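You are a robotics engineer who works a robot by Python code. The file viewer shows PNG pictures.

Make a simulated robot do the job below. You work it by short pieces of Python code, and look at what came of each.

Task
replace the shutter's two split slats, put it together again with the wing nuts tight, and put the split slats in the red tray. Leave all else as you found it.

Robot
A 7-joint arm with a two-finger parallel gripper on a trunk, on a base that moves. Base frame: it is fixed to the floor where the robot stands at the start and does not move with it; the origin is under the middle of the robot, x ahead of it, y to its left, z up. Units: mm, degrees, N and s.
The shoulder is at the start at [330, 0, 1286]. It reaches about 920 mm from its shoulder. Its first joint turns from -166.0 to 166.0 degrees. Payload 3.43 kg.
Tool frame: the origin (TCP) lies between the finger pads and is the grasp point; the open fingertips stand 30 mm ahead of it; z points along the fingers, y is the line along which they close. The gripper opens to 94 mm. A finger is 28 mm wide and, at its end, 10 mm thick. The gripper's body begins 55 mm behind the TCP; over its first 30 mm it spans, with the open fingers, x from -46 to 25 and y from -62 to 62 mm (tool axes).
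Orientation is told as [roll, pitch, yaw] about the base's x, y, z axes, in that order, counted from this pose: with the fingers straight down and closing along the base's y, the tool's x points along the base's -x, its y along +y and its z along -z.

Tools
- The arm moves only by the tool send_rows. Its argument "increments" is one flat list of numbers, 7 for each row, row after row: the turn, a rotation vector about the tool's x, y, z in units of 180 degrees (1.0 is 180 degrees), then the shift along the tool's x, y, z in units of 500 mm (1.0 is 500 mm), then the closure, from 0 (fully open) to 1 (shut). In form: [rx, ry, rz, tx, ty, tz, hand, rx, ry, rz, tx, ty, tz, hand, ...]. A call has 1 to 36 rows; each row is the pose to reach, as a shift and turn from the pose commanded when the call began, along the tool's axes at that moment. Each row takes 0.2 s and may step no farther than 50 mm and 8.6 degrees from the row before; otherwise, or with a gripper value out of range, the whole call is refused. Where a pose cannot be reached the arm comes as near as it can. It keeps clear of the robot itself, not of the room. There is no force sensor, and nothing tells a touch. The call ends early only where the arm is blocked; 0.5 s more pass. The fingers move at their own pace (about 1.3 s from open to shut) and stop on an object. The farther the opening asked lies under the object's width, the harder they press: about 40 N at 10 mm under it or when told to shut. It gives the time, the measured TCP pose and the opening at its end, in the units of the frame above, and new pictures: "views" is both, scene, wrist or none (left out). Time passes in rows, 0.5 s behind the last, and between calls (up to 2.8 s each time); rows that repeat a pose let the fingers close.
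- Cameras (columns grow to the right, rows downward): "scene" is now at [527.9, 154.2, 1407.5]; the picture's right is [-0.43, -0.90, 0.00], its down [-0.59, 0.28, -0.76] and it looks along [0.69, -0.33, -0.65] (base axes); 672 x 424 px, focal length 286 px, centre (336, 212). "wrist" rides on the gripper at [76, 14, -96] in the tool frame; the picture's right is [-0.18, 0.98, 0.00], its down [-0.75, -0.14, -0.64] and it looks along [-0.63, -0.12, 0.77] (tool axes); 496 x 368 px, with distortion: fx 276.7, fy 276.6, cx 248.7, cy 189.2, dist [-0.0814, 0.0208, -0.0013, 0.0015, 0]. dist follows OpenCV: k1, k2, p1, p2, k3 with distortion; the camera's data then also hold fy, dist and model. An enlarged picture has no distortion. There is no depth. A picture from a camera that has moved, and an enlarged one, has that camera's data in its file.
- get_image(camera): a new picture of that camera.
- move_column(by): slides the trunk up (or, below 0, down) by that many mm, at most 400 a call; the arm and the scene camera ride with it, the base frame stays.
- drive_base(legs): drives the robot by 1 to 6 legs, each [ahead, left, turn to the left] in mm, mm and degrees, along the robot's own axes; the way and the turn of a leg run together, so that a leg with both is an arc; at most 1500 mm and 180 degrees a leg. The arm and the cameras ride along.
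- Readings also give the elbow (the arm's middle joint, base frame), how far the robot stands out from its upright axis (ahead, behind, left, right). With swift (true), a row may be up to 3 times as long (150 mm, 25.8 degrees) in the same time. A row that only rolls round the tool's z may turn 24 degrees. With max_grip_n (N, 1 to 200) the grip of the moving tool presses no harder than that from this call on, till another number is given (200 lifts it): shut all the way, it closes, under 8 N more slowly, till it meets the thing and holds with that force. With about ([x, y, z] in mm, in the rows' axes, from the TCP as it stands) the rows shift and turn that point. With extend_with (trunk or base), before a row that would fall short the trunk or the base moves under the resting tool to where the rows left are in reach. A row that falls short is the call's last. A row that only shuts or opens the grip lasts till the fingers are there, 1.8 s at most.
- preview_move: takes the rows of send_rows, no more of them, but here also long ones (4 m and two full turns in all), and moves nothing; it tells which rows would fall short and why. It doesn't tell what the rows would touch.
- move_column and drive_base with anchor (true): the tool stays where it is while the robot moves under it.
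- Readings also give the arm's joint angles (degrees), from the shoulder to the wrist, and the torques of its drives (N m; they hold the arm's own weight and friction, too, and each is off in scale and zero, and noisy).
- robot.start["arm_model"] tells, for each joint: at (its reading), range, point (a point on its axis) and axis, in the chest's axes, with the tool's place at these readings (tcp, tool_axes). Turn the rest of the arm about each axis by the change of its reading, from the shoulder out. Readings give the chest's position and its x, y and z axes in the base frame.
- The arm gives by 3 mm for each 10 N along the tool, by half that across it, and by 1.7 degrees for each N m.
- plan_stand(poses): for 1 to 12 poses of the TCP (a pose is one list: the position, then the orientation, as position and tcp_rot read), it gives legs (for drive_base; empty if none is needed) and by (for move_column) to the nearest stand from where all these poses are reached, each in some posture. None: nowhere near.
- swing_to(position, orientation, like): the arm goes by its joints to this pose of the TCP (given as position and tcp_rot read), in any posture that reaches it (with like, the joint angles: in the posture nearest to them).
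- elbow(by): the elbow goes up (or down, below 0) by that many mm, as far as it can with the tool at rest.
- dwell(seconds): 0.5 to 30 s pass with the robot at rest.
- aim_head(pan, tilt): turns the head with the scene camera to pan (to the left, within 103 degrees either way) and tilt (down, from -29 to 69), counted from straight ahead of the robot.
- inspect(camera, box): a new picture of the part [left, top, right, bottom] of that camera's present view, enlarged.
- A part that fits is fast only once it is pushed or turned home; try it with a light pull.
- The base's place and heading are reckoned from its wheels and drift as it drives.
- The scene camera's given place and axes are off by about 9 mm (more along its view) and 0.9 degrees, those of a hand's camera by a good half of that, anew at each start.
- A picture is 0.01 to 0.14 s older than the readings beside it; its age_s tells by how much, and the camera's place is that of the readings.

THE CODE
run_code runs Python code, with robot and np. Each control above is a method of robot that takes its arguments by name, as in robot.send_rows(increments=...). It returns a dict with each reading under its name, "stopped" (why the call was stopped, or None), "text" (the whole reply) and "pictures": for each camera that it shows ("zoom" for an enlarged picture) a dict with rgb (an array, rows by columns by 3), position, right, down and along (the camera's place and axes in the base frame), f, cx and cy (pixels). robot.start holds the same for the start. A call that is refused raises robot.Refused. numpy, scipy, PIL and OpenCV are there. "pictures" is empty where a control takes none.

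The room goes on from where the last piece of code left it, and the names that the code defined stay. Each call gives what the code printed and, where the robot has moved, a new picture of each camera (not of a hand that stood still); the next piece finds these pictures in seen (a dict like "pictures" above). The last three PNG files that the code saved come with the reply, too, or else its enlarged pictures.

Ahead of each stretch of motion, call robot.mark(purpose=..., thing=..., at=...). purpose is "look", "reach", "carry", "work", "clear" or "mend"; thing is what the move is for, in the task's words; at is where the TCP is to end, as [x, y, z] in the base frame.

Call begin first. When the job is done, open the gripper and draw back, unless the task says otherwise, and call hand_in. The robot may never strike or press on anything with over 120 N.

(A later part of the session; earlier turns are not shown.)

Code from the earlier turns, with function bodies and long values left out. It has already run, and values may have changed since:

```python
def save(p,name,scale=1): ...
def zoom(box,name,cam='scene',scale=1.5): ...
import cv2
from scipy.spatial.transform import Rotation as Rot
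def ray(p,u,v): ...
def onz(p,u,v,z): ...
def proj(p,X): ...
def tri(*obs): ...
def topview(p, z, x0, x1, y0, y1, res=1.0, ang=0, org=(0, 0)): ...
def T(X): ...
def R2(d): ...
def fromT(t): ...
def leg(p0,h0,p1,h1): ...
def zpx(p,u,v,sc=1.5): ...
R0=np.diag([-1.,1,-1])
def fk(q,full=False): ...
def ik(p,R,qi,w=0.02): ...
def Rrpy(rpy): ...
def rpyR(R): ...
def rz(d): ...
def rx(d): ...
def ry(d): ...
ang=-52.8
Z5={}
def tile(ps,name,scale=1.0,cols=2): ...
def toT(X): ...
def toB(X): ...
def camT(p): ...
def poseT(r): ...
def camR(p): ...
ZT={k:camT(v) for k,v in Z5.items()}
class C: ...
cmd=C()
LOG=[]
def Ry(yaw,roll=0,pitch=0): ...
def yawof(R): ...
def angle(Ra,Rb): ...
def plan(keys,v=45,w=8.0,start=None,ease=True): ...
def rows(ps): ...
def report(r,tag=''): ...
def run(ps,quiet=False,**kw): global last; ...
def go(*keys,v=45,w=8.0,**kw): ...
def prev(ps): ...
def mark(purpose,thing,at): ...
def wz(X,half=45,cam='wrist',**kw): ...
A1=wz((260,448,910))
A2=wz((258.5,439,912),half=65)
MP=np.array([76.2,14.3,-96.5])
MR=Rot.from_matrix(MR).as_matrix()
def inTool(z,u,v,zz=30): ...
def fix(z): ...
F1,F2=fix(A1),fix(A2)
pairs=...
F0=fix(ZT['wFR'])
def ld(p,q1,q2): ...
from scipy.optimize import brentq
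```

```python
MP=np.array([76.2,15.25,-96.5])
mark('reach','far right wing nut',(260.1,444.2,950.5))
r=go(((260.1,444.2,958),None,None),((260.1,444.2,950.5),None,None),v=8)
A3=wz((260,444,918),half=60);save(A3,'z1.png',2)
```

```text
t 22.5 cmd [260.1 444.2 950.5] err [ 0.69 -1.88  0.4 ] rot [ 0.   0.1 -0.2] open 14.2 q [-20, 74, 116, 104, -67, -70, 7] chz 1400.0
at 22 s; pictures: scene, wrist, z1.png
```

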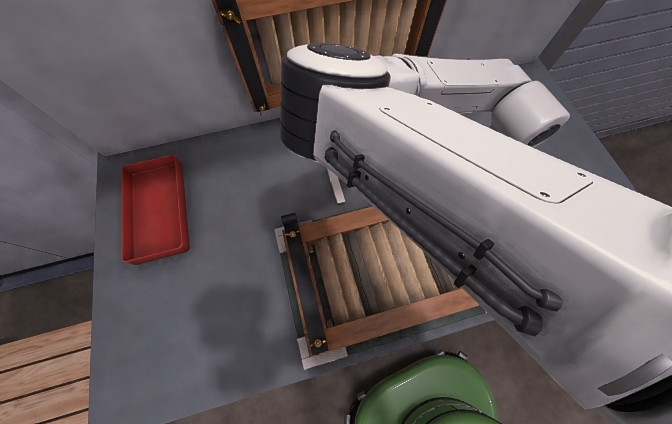

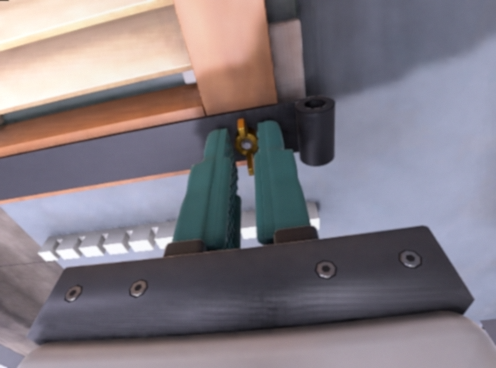

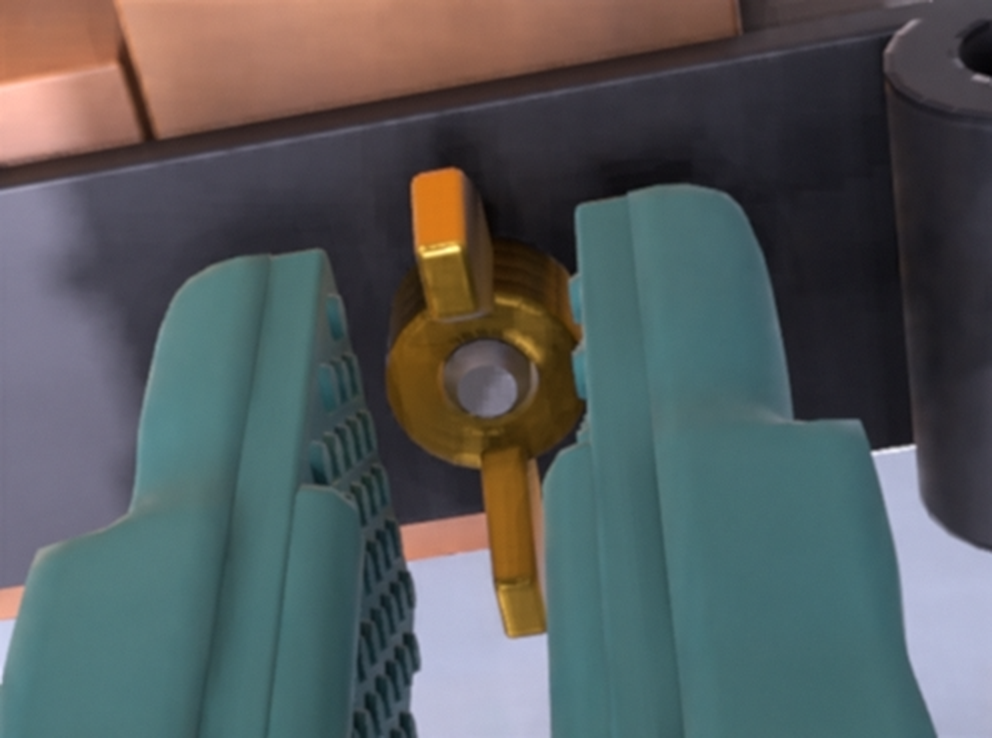

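```python
F1,F2,F3=fix(A1),fix(A2),fix(A3)
print(inTool(A3,322/2,249/2),inTool(A3,577/2,205/2))
print('stud',tri((F1,252,257),(F2,499/2,358/2),(F3,486/2,390/2)))
for z in(900,903,906,909):
    print(z,[round(float(np.linalg.norm(onz(F,u1/2,v1/2,z)-onz(F,u2/2,v2/2,z))),2) for F,(u1,v1,u2,v2) in((F1,(172,268,751,158)),(F2,(204,138,720,41)),(F3,(157,138,739,35)))],onz(F3,486/2,390/2,z+12))
def turn(y0,y1,p0,p1,o,step=22):
    n=int(np.ceil(abs(y1-y0)/step+1));st=np.ones(n);st[0]=st[-1]=0.5;f=np.cumsum(st)/st.sum()
    return [(np.array(p0)+k*(np.array(p1)-np.array(p0)),Ry(y0+k*(y1-y0)),o) for k in f]
prev(turn(-90,90,cmd.p,cmd.p,0))
prev(turn(-90,80,cmd.p,cmd.p+[0,0,0.5],0))
```

```text
[13.45 -7.88 30.  ] [13.45  8.05 30.  ]
stud (array([259.2 , 438.41, 907.62]), [0.7, 0.4, 0.5])
900 [40.49, 40.92, 40.46] [259.24 440.95 912.  ]
903 [39.9, 40.16, 39.64] [259.6  442.72 915.  ]
906 [39.31, 39.4, 38.81] [259.96 444.48 918.  ]
909 [38.72, 38.64, 37.98] [260.31 446.25 921.  ]
every row is in reach
every row is in reach
at 22 s; pictures: scene, wrist
```

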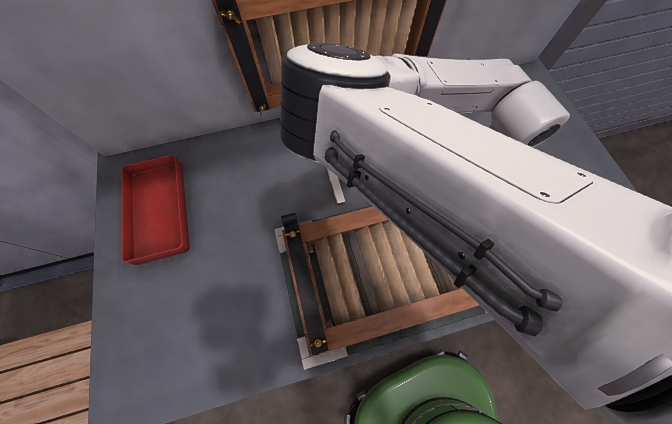

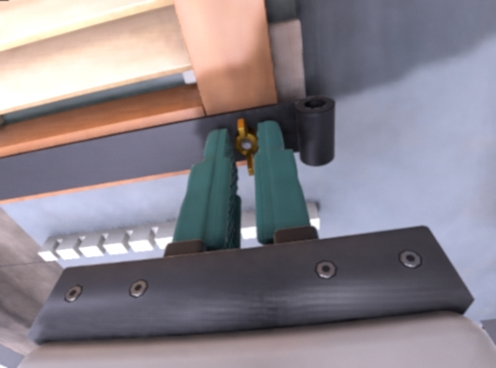

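```python
mark('reach','far right wing nut',(259.8,443,948.5))
p=np.array([259.8,443,948.5])
r=run([(p,Ry(-90),14),(p,Ry(-90),0)])
A4=wz((260,444,918),half=60);save(A4,'z1.png',2)
```

```text
t 23.3 cmd [259.8 443.  948.5] err [ 1.27 -0.64  1.  ] rot [-0.1  0.2  0.1] open 2.3 q [-20, 74, 116, 104, -67, -70, 7] chz 1400.0
at 23 s; pictures: scene, wrist, z1.png
```

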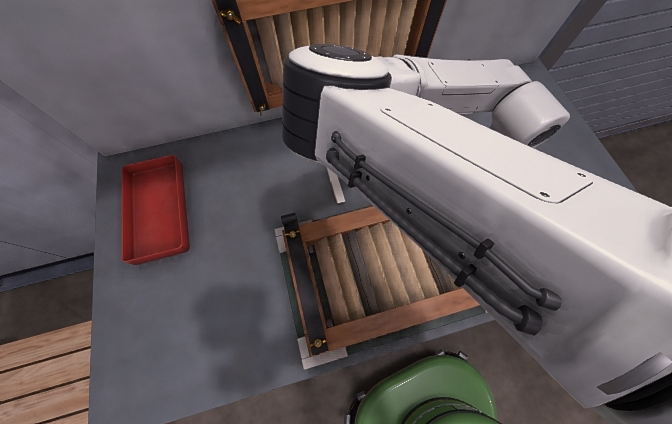

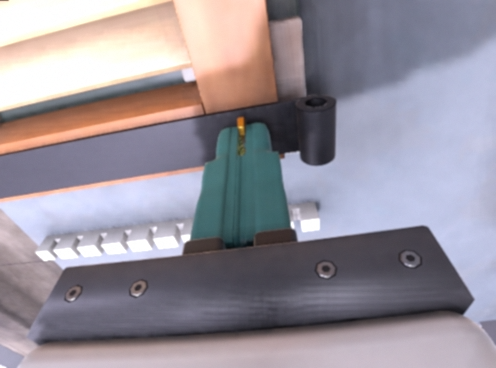

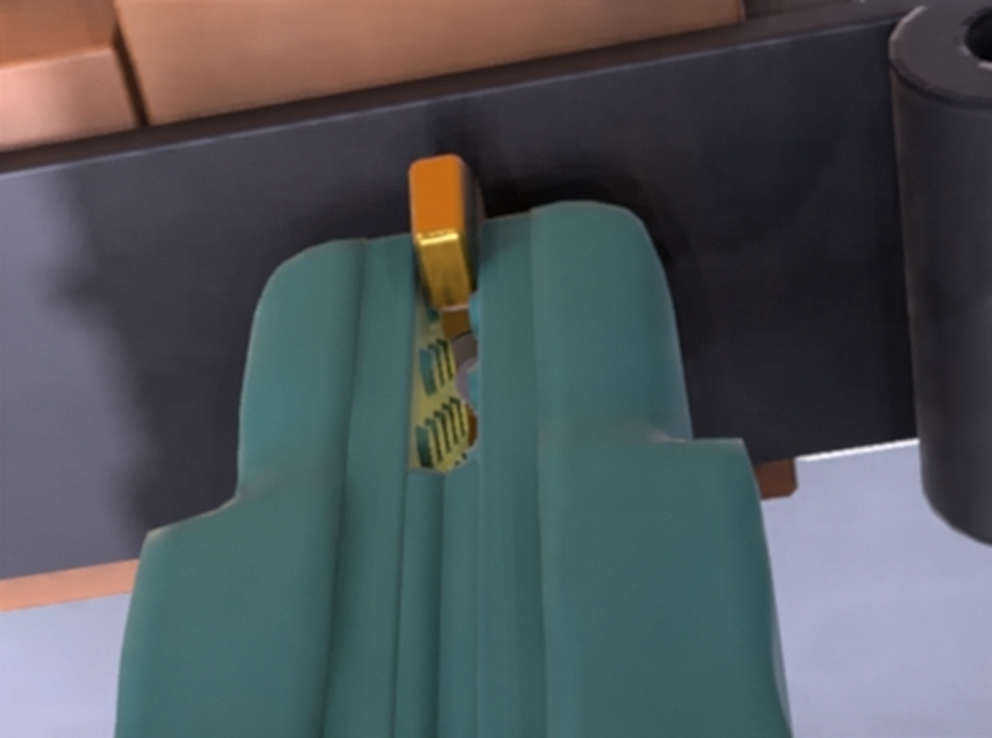

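```python
mark('work','far right wing nut',(259.8,443,949))
p=cmd.p.copy()
ps=[(p,Ry(y),0) for y in(-86,-79,-68)]+turn(-68,90,p,p+[0,0,0.5],0)
r=run(ps)
A5=wz((260,443,918),half=60);save(A5,'z1.png',2)
A5f=camT(robot.get_image(camera='wrist')['pictures']['wrist']);A5f['cmd']=A5['cmd']
```

```text
t 26.3 cmd [259.8 443.  949. ] err [-0.26  0.15  2.1 ] rot [0.3 0.  0.3] open 2.2 q [-35, 41, 93, 107, -42, -102, -150] chz 1400.0
at 26 s; pictures: scene, wrist, z1.png
```

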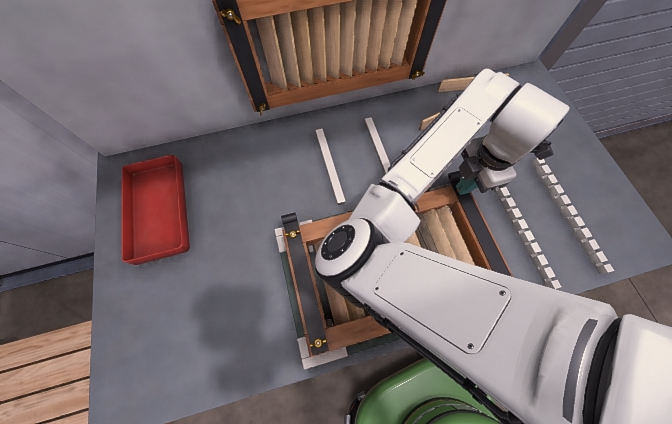

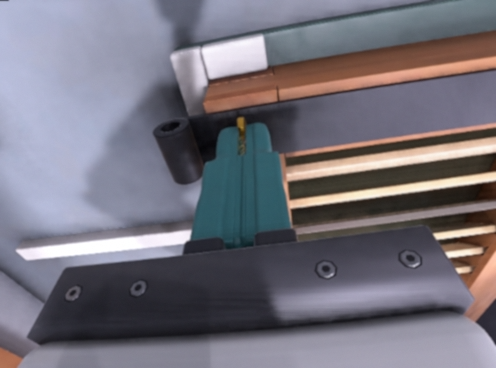

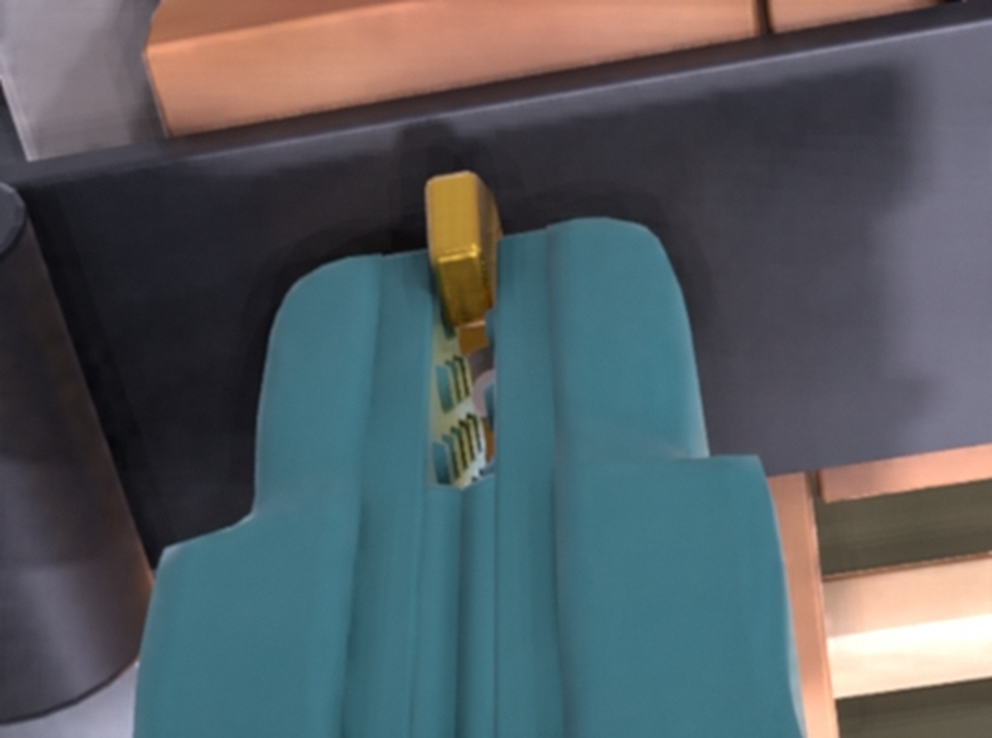

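```python
r=run([(cmd.p,cmd.R,14)])
A6=wz((260,443,918),half=60);save(A6,'z1.png',2)
```

```text
t 27.1 cmd [259.8 443.  949. ] err [-1.94 -2.72  0.3 ] rot [-0.   0.1  0.1] open 14.2 q [-34, 41, 92, 107, -42, -102, -150] chz 1399.9
at 27 s; pictures: scene, wrist, z1.png
```

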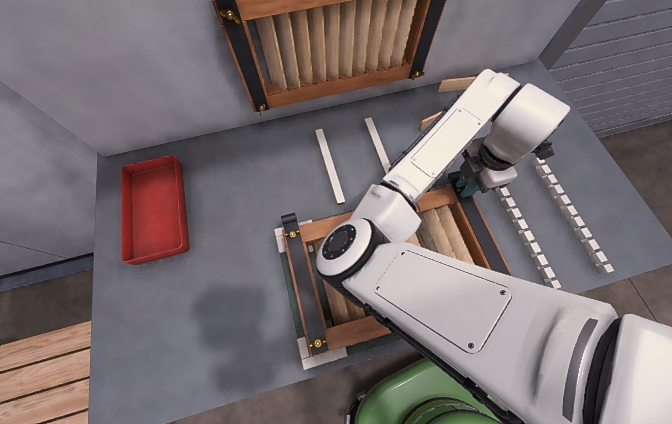

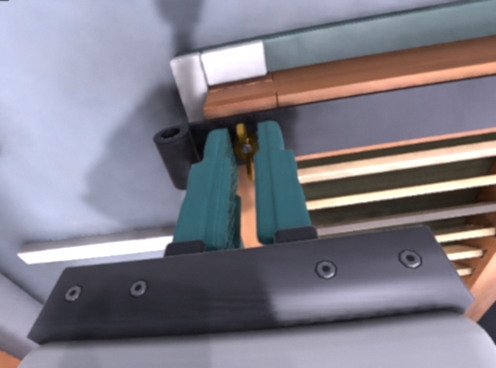

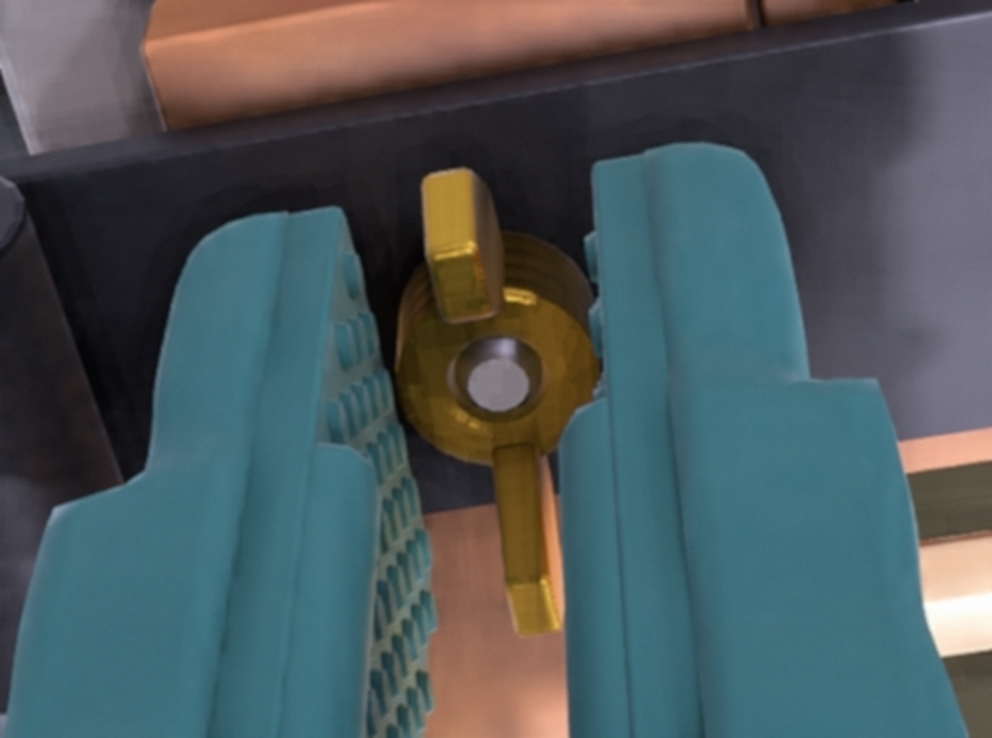

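```python
F6=fix(A6)
X,e=tri((F3,486/2,390/2),(F6,498/2,385/2));print(X,e)
print(tri((F2,499/2,358/2),(F6,498/2,385/2)),tri((F1,252,257),(F6,498/2,385/2)))
def nutz(F,stud,w1,w2,zs,sc=2):
    c=onz(F,stud[0]/sc,stud[1]/sc,zs);ax=F['cmd'][1][:,0]
    zw=brentq(lambda z:((onz(F,w1[0]/sc,w1[1]/sc,z)+onz(F,w2[0]/sc,w2[1]/sc,z))/2-c)@ax,zs-30,zs+40)
    return c,zw-zs,np.linalg.norm(onz(F,w1[0]/sc,w1[1]/sc,zw)-onz(F,w2[0]/sc,w2[1]/sc,zw))
print(nutz(F3,(486,390),(440,246),(526,636),X[2]))
print(nutz(F6,(498,385),(451,247),(538,633),X[2]))
print(cmd.R.T@(A6['position']-cmd.p),np.round(cmd.R.T@camR(A6),4).T.tolist())
```

```text
[260.27 444.49 918.11] [0.3, 0.3]
(array([260.33, 444.2 , 918.54]), [0.2, 0.2]) (array([260.54, 443.35, 919.82]), [0.2, 0.2])
(array([259.97, 444.55, 918.11]), np.float64(7.7129706417359785), np.float64(29.297559859203286))
(array([260.57, 444.43, 918.11]), np.float64(7.96908485700294), np.float64(29.31791238611993))
[ 77.84  15.27 -96.6 ] [[-0.1814, 0.9834, -0.0027], [-0.7516, -0.1404, -0.6446], [-0.6342, -0.1149, 0.7646]]
at 27 s; pictures: none, as the robot has not moved
```

```python
def cycle(xy,z0,z1,y0,y1,opened=False,lift=9.5,o=13):
    """from end of a stroke at yaw y1: let go, lift, roll back to y0, sink to z0, shut, turn to y1 rising to z1"""
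    P=lambda z:np.array([xy[0],xy[1],z]);ps=[]
    if not opened: ps.append((cmd.p.copy(),cmd.R,o))
    top=max(z0,cmd.p[2])+lift
    ps.append((P(top),cmd.R,o))
    ps+=turn(yawnear(y1),y0,P(top),P(top),o,step=23)
    ps+=[(P(z0+3),Ry(y0),o),(P(z0),Ry(y0),o),(P(z0),Ry(y0),0)]
    ps+=turn(y0,y1,P(z0),P(z1),0,step=23)
    return ps
def yawnear(y): return y+(yawof(cmd.R)-y+180)%360-180
xy=(260.3,444.4)
mark('work','far right wing nut',(*xy,951))
for n in range(1,5):
    r=run(cycle(xy,948.7+0.5*n,949.2+0.5*n,-90,90,opened=(n==1)))
B1=wz((260,444,918),half=60)
r=run([(cmd.p,cmd.R,13)])
A7=wz((260,444,918),half=60);save(A7,'z1.png',2)
```

```text
t 32.6 cmd [260.3 444.4 949.7] err [-1.08 -1.01  1.7 ] rot [-0.   0.2  0.3] open 2.3 q [-35, 40, 92, 107, -42, -102, -149] chz 1400.3 
 t 38.6 cmd [260.3 444.4 950.2] err [-1.1  -0.87  1.5 ] rot [-0.   0.1  0.2] open 2.3 q [-35, 40, 92, 107, -41, -102, -149] chz 1400.2 
 t 44.9 cmd [260.3 444.4 950.7] err [-1.16 -1.45  0.4 ] rot [-0.1 -0.   0.2] open 2.3 q [-35, 40, 92, 108, -41, -102, -149] chz 1399.7 
 t 51.1 cmd [260.3 444.4 951.2] err [-0.14 -0.59  0.8 ] rot [-0.1  0.2  0.2] open 2.3 q [-35, 39, 91, 108, -40, -103, -148] chz 1399.9 
 t 51.8 cmd [260.3 444.4 951.2] err [ 0.18 -0.33  0.4 ] rot [-0.1  0.2  0.2] open 13.3 q [-35, 39, 91, 108, -40, -103, -148] chz 1399.9
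at 52 s; pictures: scene, wrist, z1.png
```

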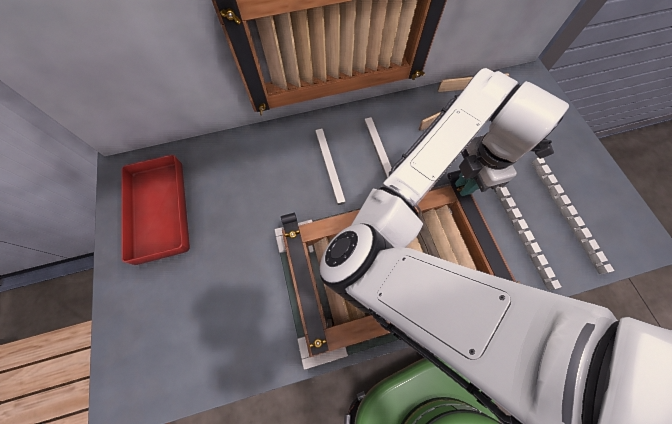

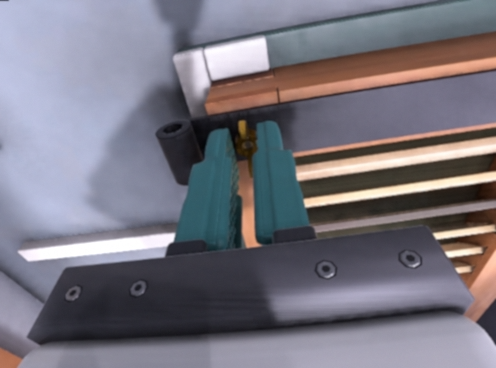

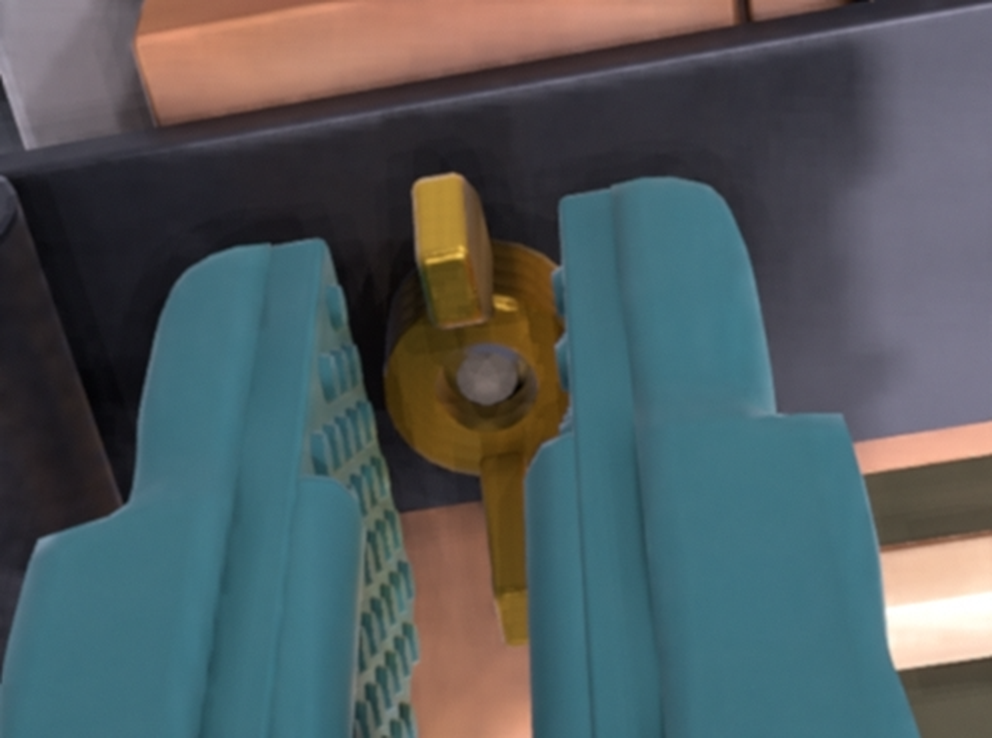

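```python
F7=fix(A7);print(nutz(F7,(487,378),(442,251),(527,642),918.2))
print(inTool(A7,324/2,239/2),inTool(A7,560/2,199/2))
E=np.array([np.r_[poseT(l[3])[0]-l[0]] for l in LOG]);print(E.mean(0),E.std(0))
```

```text
(array([259.86, 444.27, 918.2 ]), 9.79035144464683, np.float64(29.268471856955124))
[13.42 -7.24 30.  ] [13.37  7.49 30.  ]
[-0.48 -1.02  0.96] [0.91 1.02 0.61]
at 52 s; pictures: none, as the robot has not moved
```

```python
def wbox(box=(200,92,283,154)):
    z=camT(robot.inspect(camera='wrist',box=list(box))['pictures']['zoom']);z['cmd']=(cmd.p.copy(),cmd.R.copy(),cmd.o);return z
G={}
for n in range(5,8):
    r=run(cycle(xy,948.7+0.5*n,950.7+0.5*n,-90,90,opened=(n==5)))
    G[n]=wbox()
tile([G[5],G[6],G[7]],'z1.png',1.2)
print(G[5]['f'])
```

```text
t 57.3 cmd [260.3 444.4 953.2] err [-0.26 -1.25 -1.5 ] rot [ 0.1  0.4 -0.1] open 2.1 q [-35, 39, 91, 108, -40, -103, -148] chz 1400.4 
 t 63.5 cmd [260.3 444.4 953.7] err [ 0.03 -2.35 -1.4 ] rot [-0.   0.1  0.1] open 2.1 q [-36, 38, 91, 108, -40, -104, -147] chz 1400.2 
 t 69.6 cmd [260.3 444.4 954.2] err [ 0.17 -2.83 -1.9 ] rot [-0.2 -0.2  0.1] open 2.1 q [-36, 38, 90, 108, -39, -104, -147] chz 1400.0 
1616.7
at 70 s; pictures: scene, wrist, z1.png
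```

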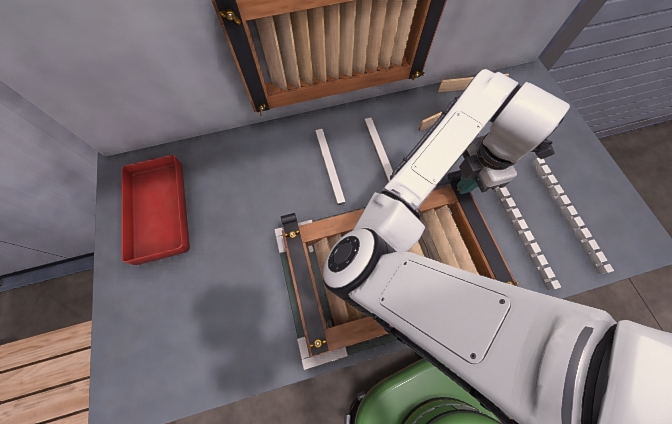

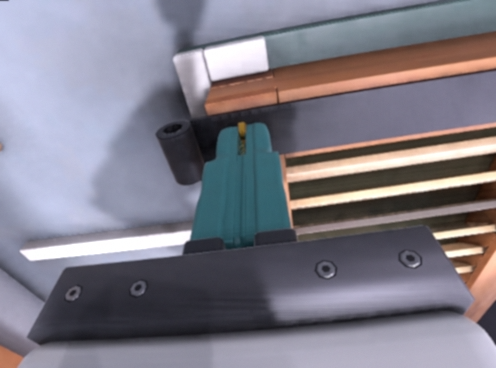

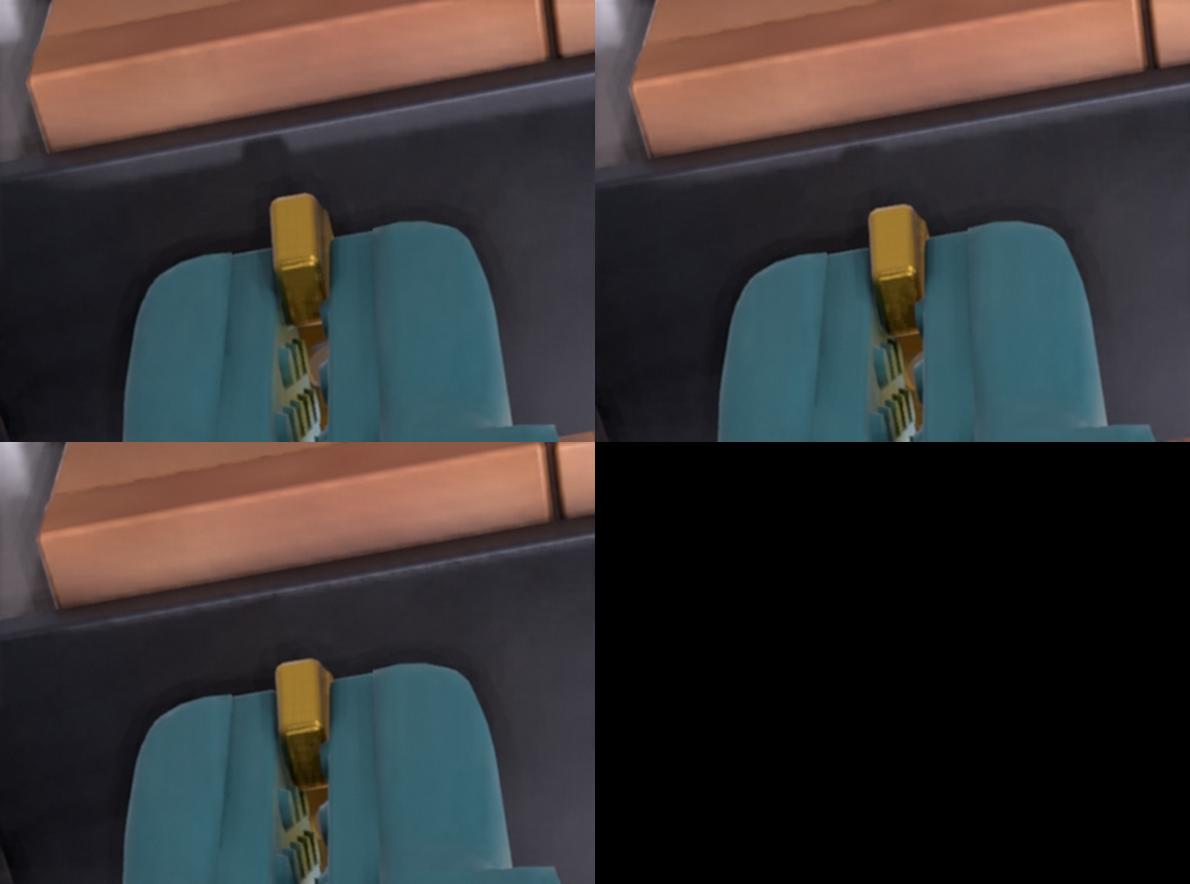

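```python
for k,z in [('A3',A3),('A4',A4),('A5',A5),('A6',A6),('B1',B1),('A7',A7),(5,G[5]),(6,G[6]),(7,G[7])]:
    Rc=camR(z)@MR.T;p=z['position']-Rc@np.array([76.2,14.3,-96.5])
    print(k,z['cmd'][0],p-z['cmd'][0],np.degrees(Rot.from_matrix(Rc@z['cmd'][1].T).as_rotvec()))
for l in LOG[-9:]:
    d=l[3];P,Q=fk(np.array(d['joint angles']));Cc=np.array(d['chest axes']).T
    print(toT(Cc@P+d['chest position'])-l[0],d['joint torques'])
print(last['text'])
```

```text
A3 [260.1 444.2 950.5] [ 0.18 -0.66  1.08] [-0.1   0.19 -0.13]
A4 [259.8 443.  948.5] [ 0.09 -1.49 -0.09] [-0.05  0.18  0.15]
A5 [259.8 443.  949. ] [-0.38  2.5   1.23] [ 0.38 -0.08  0.38]
A6 [259.8 443.  949. ] [-1.44 -1.24  0.36] [0.22 0.12 0.21]
B1 [260.3 444.4 951.2] [-0.3  -0.89  0.96] [-0.06  0.23  0.26]
A7 [260.3 444.4 951.2] [ 0.09 -0.65  0.59] [-0.03  0.24  0.26]
5 [260.3 444.4 953.2] [-0.8  -1.21 -1.82] [ 0.18  0.24 -0.1 ]
6 [260.3 444.4 953.7] [-0.37 -0.43 -1.24] [-0.09  0.09  0.07]
7 [260.3 444.4 954.2] [-0.03 -1.81 -2.33] [-0.12 -0.09  0.28]
[-1.67 -2.53  0.53] [1.41, 9.93, -5.65, 5.43, -1.1, -0.02, 0.36]
[-0.56 -2.03  1.39] [0.54, 9.81, -5.56, 5.24, -0.75, -0.15, 0.35]
[-0.28 -1.72  1.14] [0.78, 10.15, -6.08, 6.14, -0.76, -0.18, 0.24]
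[-0.38 -2.81  0.38] [-0.75, 11.4, -6.15, 5.4, -0.77, -1.35, 0.36]
[-0.54 -1.72  1.04] [1.02, 10.16, -5.86, 5.69, -0.62, -0.24, 0.3]
[-0.29 -1.95  1.01] [1.89, 9.61, -4.65, 6.02, -1.2, -0.08, 0.36]
[-1.96 -0.49 -1.43] [2.14, 9.13, -5.68, 7.12, -1.47, 0.29, 0.37]
[-1.06 -0.39 -0.95] [1.05, 10.57, -5.96, 7.14, -1.63, -0.56, 0.35]
[-0.85 -1.18 -1.7 ] [0.44, 9.48, -6.31, 6.99, -1.29, -0.69, 0.21]
clock: 69.6
position: [1132.7, -237.7, 952.3]
tcp_rot: [-0.2, 0.2, 37.3]
opening: 2.1
joint angles: [-35.7, 37.6, 90.3, 108.0, -39.0, -103.8, -146.8]
joint torques: [0.44, 9.48, -6.31, 6.99, -1.29, -0.69, 0.21]
elbow: [1281.7, 60.0, 1102.8]
joints allow a turn about the tool's z of: [350.0, -40.0]
trunk travel left (down, up): [-596.0, 14.0]
robot x, y, heading: [821.6, 354.6, -43.8]
stands out: [740.0, 450.0, 332.0, 342.0]
chest position: [1062.9, 127.1, 1400.0]
chest axes: [[0.7223, -0.6916, -0.0003], [0.6916, 0.7223, 0.0001], [0.0002, -0.0003, 1.0]]
head pan, tilt: [-24.9, 68.7]
at 70 s; pictures: none, as the robot has not moved
```

```python
p=np.array([*xy,952.7])
r=run([(p,cmd.R,0),(p,cmd.R,13)])
A8=wz((260,444,918),half=60)
tile([B1,A7,A8,G[7]],'z1.png',1.4)
```

```text
t 70.7 cmd [260.3 444.4 952.7] err [-0.53 -2.43  0.1 ] rot [-0.1 -0.   0.2] open 13.2 q [-36, 38, 90, 108, -39, -104, -147] chz 1400.1
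at 71 s; pictures: scene, wrist, z1.png
```

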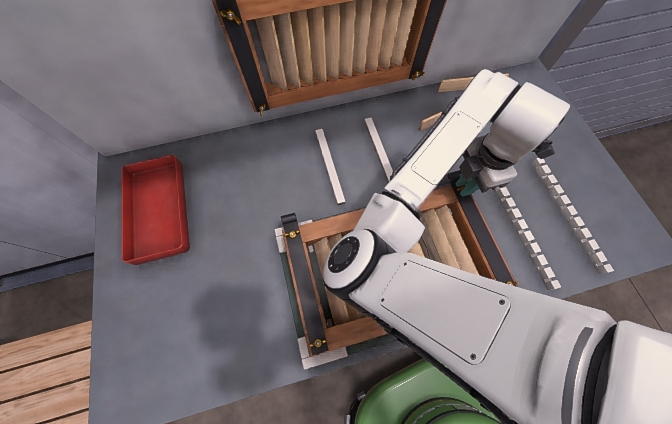

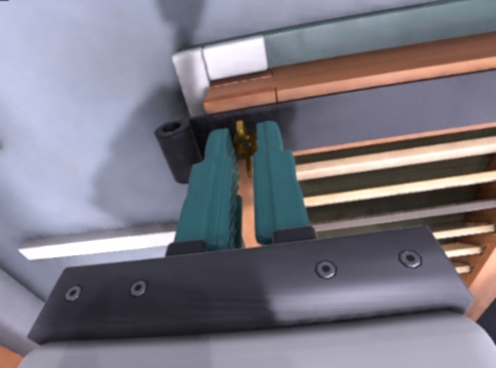

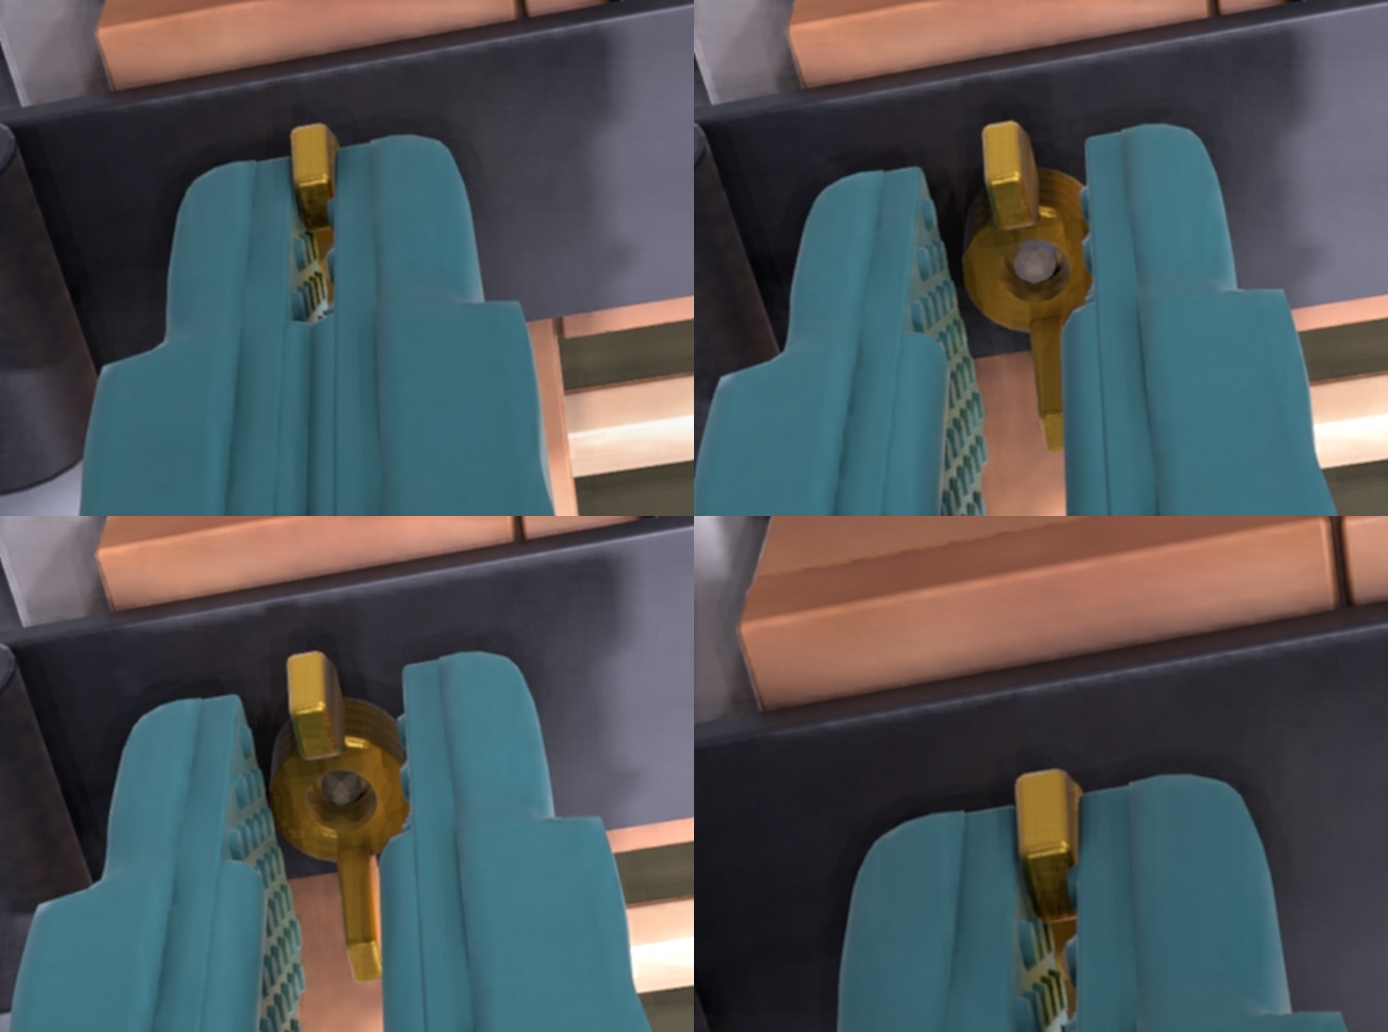

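```python
F8=fix(A8);print(nutz(F8,(340,272),(311,197),(367,462),918.2,1.4))
def gap(z,zs=906.5,dbg=False):
    """nut height measure: gold silhouette tip vs strap edge, in mm (uncalibrated offset)"""
    im=z['rgb'].astype(float);r_,g_,b_=im[...,0],im[...,1],im[...,2]
    F=fix(z);p,R,_=z['cmd'];u0,v0=proj(F,p+R@np.array([17,0,28]))[0]
    k=z['f']/1617
    cols=slice(int(u0-8*k),int(u0+8*k))
    lum=(r_+g_)[:,cols].mean(1)/2;gold=((r_+g_)/2-b_)[:,cols].mean(1)
    v=int(v0-55*k)
    seg=gold[v:v+int(110*k)];th=0.45*np.percentile(seg,90)
    i=np.argmax(seg>th);vw=v+i-1+(th-seg[i-1])/(seg[i]-seg[i-1])
    d=np.gradient(cv2.GaussianBlur(lum[:,None],(1,5),1)[:,0])[:int(vw-25*k)]
    j=np.argmin(d);ve=j+0.5*(d[j-1]-d[j+1])/(d[j-1]-2*d[j]+d[j+1]) if 0<j<len(d)-1 else j
    E=onz(F,u0,ve,zs);ax=R[:,0]
    o,dd=ray(F,u0,vw);t=((E-o)@ax+1.5)/(dd@ax)
    return (o+t*dd)[2]-zs,(E-p)@ax
for k,z in [('A6',A6),('A5',A5),('B1',B1),('A7',A7),(5,G[5]),(6,G[6]),(7,G[7]),('A8',A8)]: print(k,np.array(gap(z)))
```

```text
(array([261.09, 444.45, 918.2 ]), 11.437022464729012, np.float64(28.383098000619835))
A6 [18.13 15.8 ]
A5 [15.99 18.16]
B1 [17.91 16.07]
A7 [17.84 16.19]
5 [18.81 16.64]
6 [19.19 15.74]
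7 [19.7  14.82]
A8 [19.24 16.12]
at 71 s; pictures: none, as the robot has not moved
```

```python
for n in range(8,19):
    r=run(cycle(xy,948.7+0.48*n,950.5+0.48*n,-90,90,opened=(n==8)))
    G[n]=wbox((200,86,283,148));g=gap(G[n]);ex=g[0]-(18.8+0.47*(n-5));print('   n',n,np.array(g),'excess',round(ex,2))
    if abs(ex)>0.7: break
tile([G[n-1],G[n]],'z1.png',1.4)
```

```text
t 76.5 cmd [260.3  444.4  954.34] err [ 0.15 -2.19 -1.54] rot [-0.1  0.2  0.2] open 2.2 q [-36, 37, 90, 108, -39, -104, -146] chz 1400.2 
   n 8 [20.15 15.79] excess -0.06
 t 82.4 cmd [260.3  444.4  954.82] err [-1.58 -0.   -0.42] rot [-0.2 -0.2  0. ] open 2.2 q [-36, 37, 90, 108, -38, -105, -146] chz 1399.9 
   n 9 [20.55 15.12] excess -0.13
 t 88.5 cmd [260.3 444.4 955.3] err [-0.64 -0.59 -0.3 ] rot [0.3 0.  0.2] open 2.2 q [-36, 36, 89, 108, -38, -106, -146] chz 1400.3 
   n 10 [21.13 16.74] excess -0.02
 t 94.5 cmd [260.3  444.4  955.78] err [ 0.14 -1.05  0.92] rot [-0.2 -0.   0.3] open 2.2 q [-36, 36, 88, 109, -37, -106, -145] chz 1399.9 
   n 11 [20.69 15.66] excess -0.93
at 95 s; pictures: scene, wrist, z1.png
```

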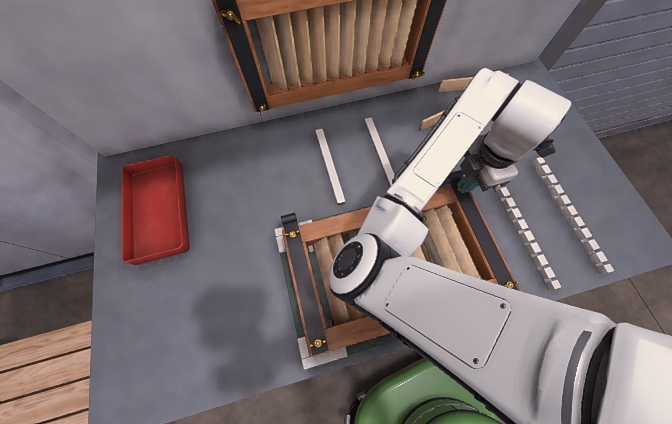

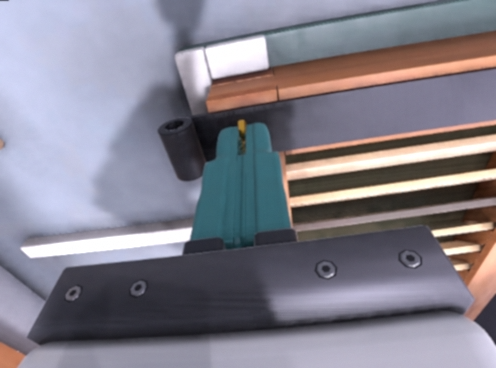

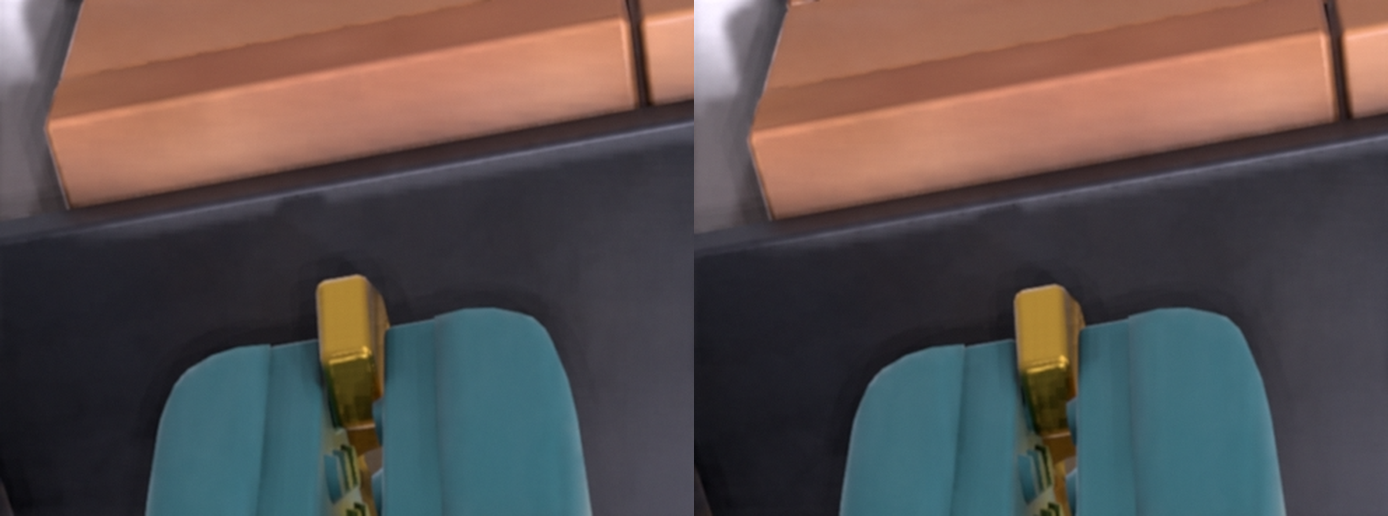

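```python
r=go((cmd.p+[0,0,3],None,None))
G[12]=wbox((200,86,283,148));print(np.array(gap(G[12])))
tile([G[11],G[12]],'z1.png',1.4)
```

```text
t 95.1 cmd [260.3  444.4  958.78] err [ 0.08 -0.13  0.42] rot [0.1 0.2 0.2] open 2.2 q [-36, 36, 88, 109, -38, -106, -145] chz 1399.9 
[23.61 15.62]
at 95 s; pictures: scene, wrist, z1.png
```

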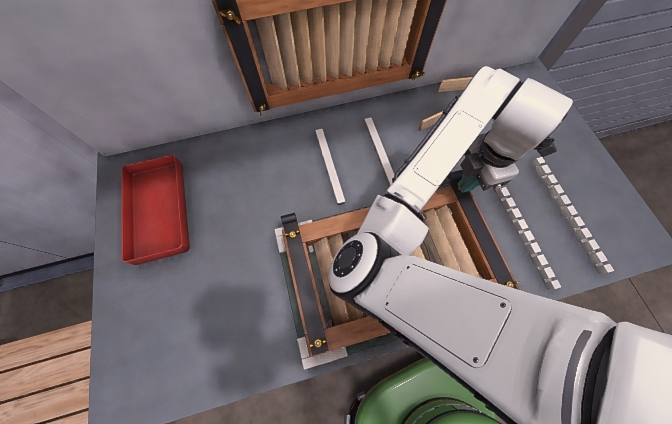

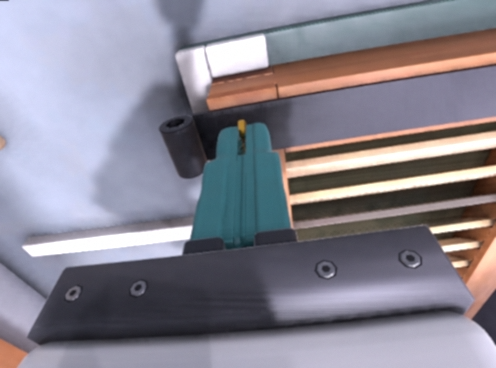

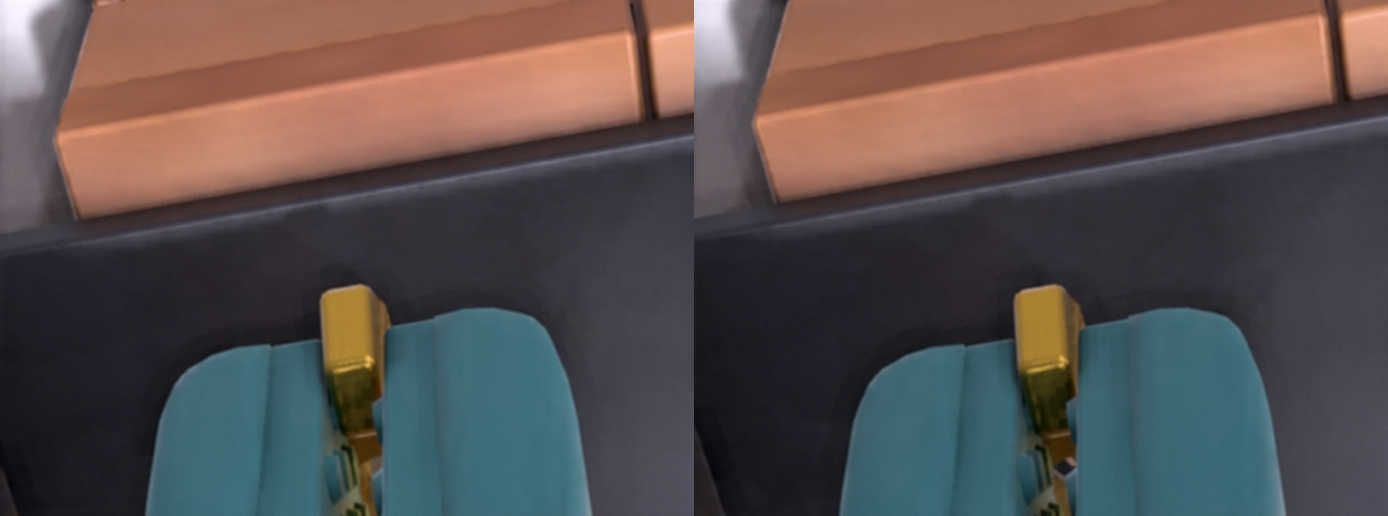

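```python
def wfull():
    z=camT(robot.get_image(camera='wrist')['pictures']['wrist']);z['cmd']=(cmd.p.copy(),cmd.R.copy(),cmd.o);return z
# corner of the jig and end of the rest, seen from here, for the table's height
H1a=wz((325,408,842),half=45);H1b=wz((565,580,845),half=45)
mark('carry','far right wing nut',(368,392,880))
r=go(((*xy,982),None,None,15),((368,392,975),None,None,40),((368,392,890),None,None,30))
H2a=wz((325,408,842),half=60);H2b=wz((368,580,845),half=60)
tile([H1a,H1b,H2a,H2b],'z1.png',1.4)
```

```text
t 97.5 cmd [368. 392. 890.] err [-0.55 -2.01  0.2 ] rot [0.1 0.2 0.2] open 2.2 q [-11, 40, 72, 76, -38, -90, -137] chz 1399.9
at 97 s; pictures: scene, wrist, z1.png
```

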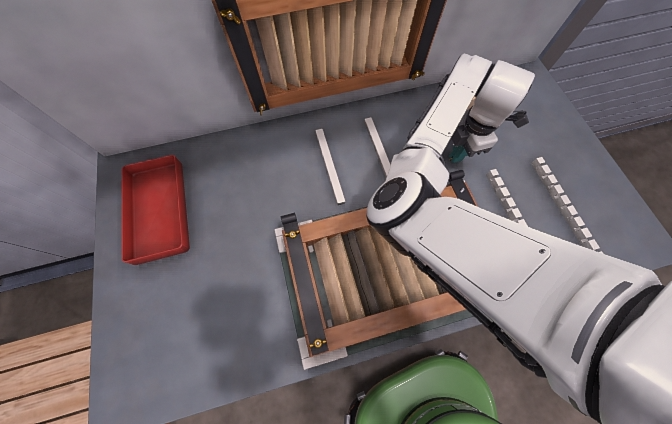

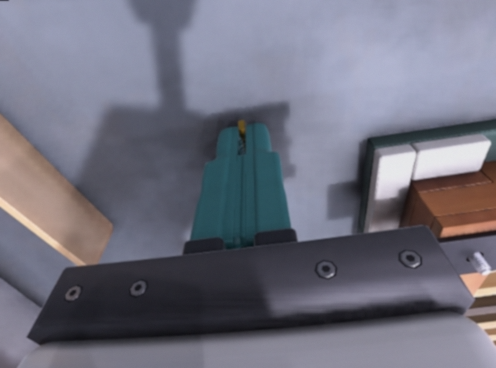

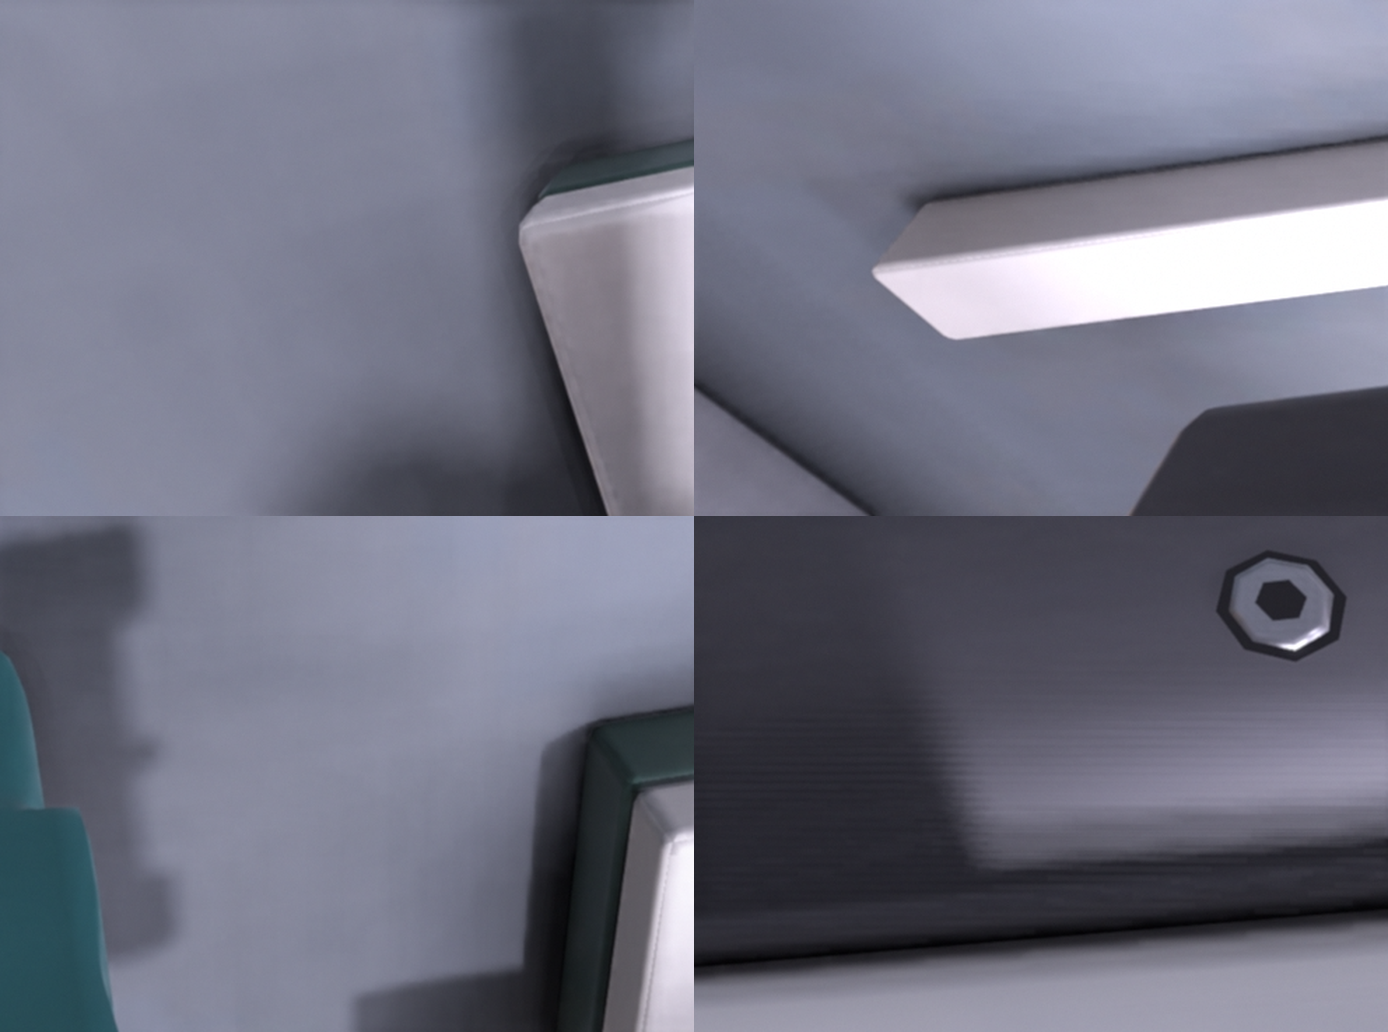

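```python
k=1.4
print('board foot',tri((fix(H1a),558/k,168/k),(fix(H2a),590/k,(726-516)/k)))
print('board top',tri((fix(H1a),538/k,198/k),(fix(H2a),634/k,(787-516)/k)))
print('block top',tri((fix(H1a),522/k,229/k),(fix(H2a),668/k,(838-516)/k)))
H2f=wfull();H2s=wz((260,444,914),half=42);H2t=wz((500,430,860),half=70)
tile([H2s,H2t],'z1.png',1.4)
```

```text
board foot (array([300.29, 403.79, 848.08]), [0.8, 0.8])
board top (array([299.93, 403.89, 859.51]), [0.8, 0.8])
block top (array([299.8 , 404.39, 867.71]), [0.7, 0.7])
at 97 s; pictures: z1.png
```

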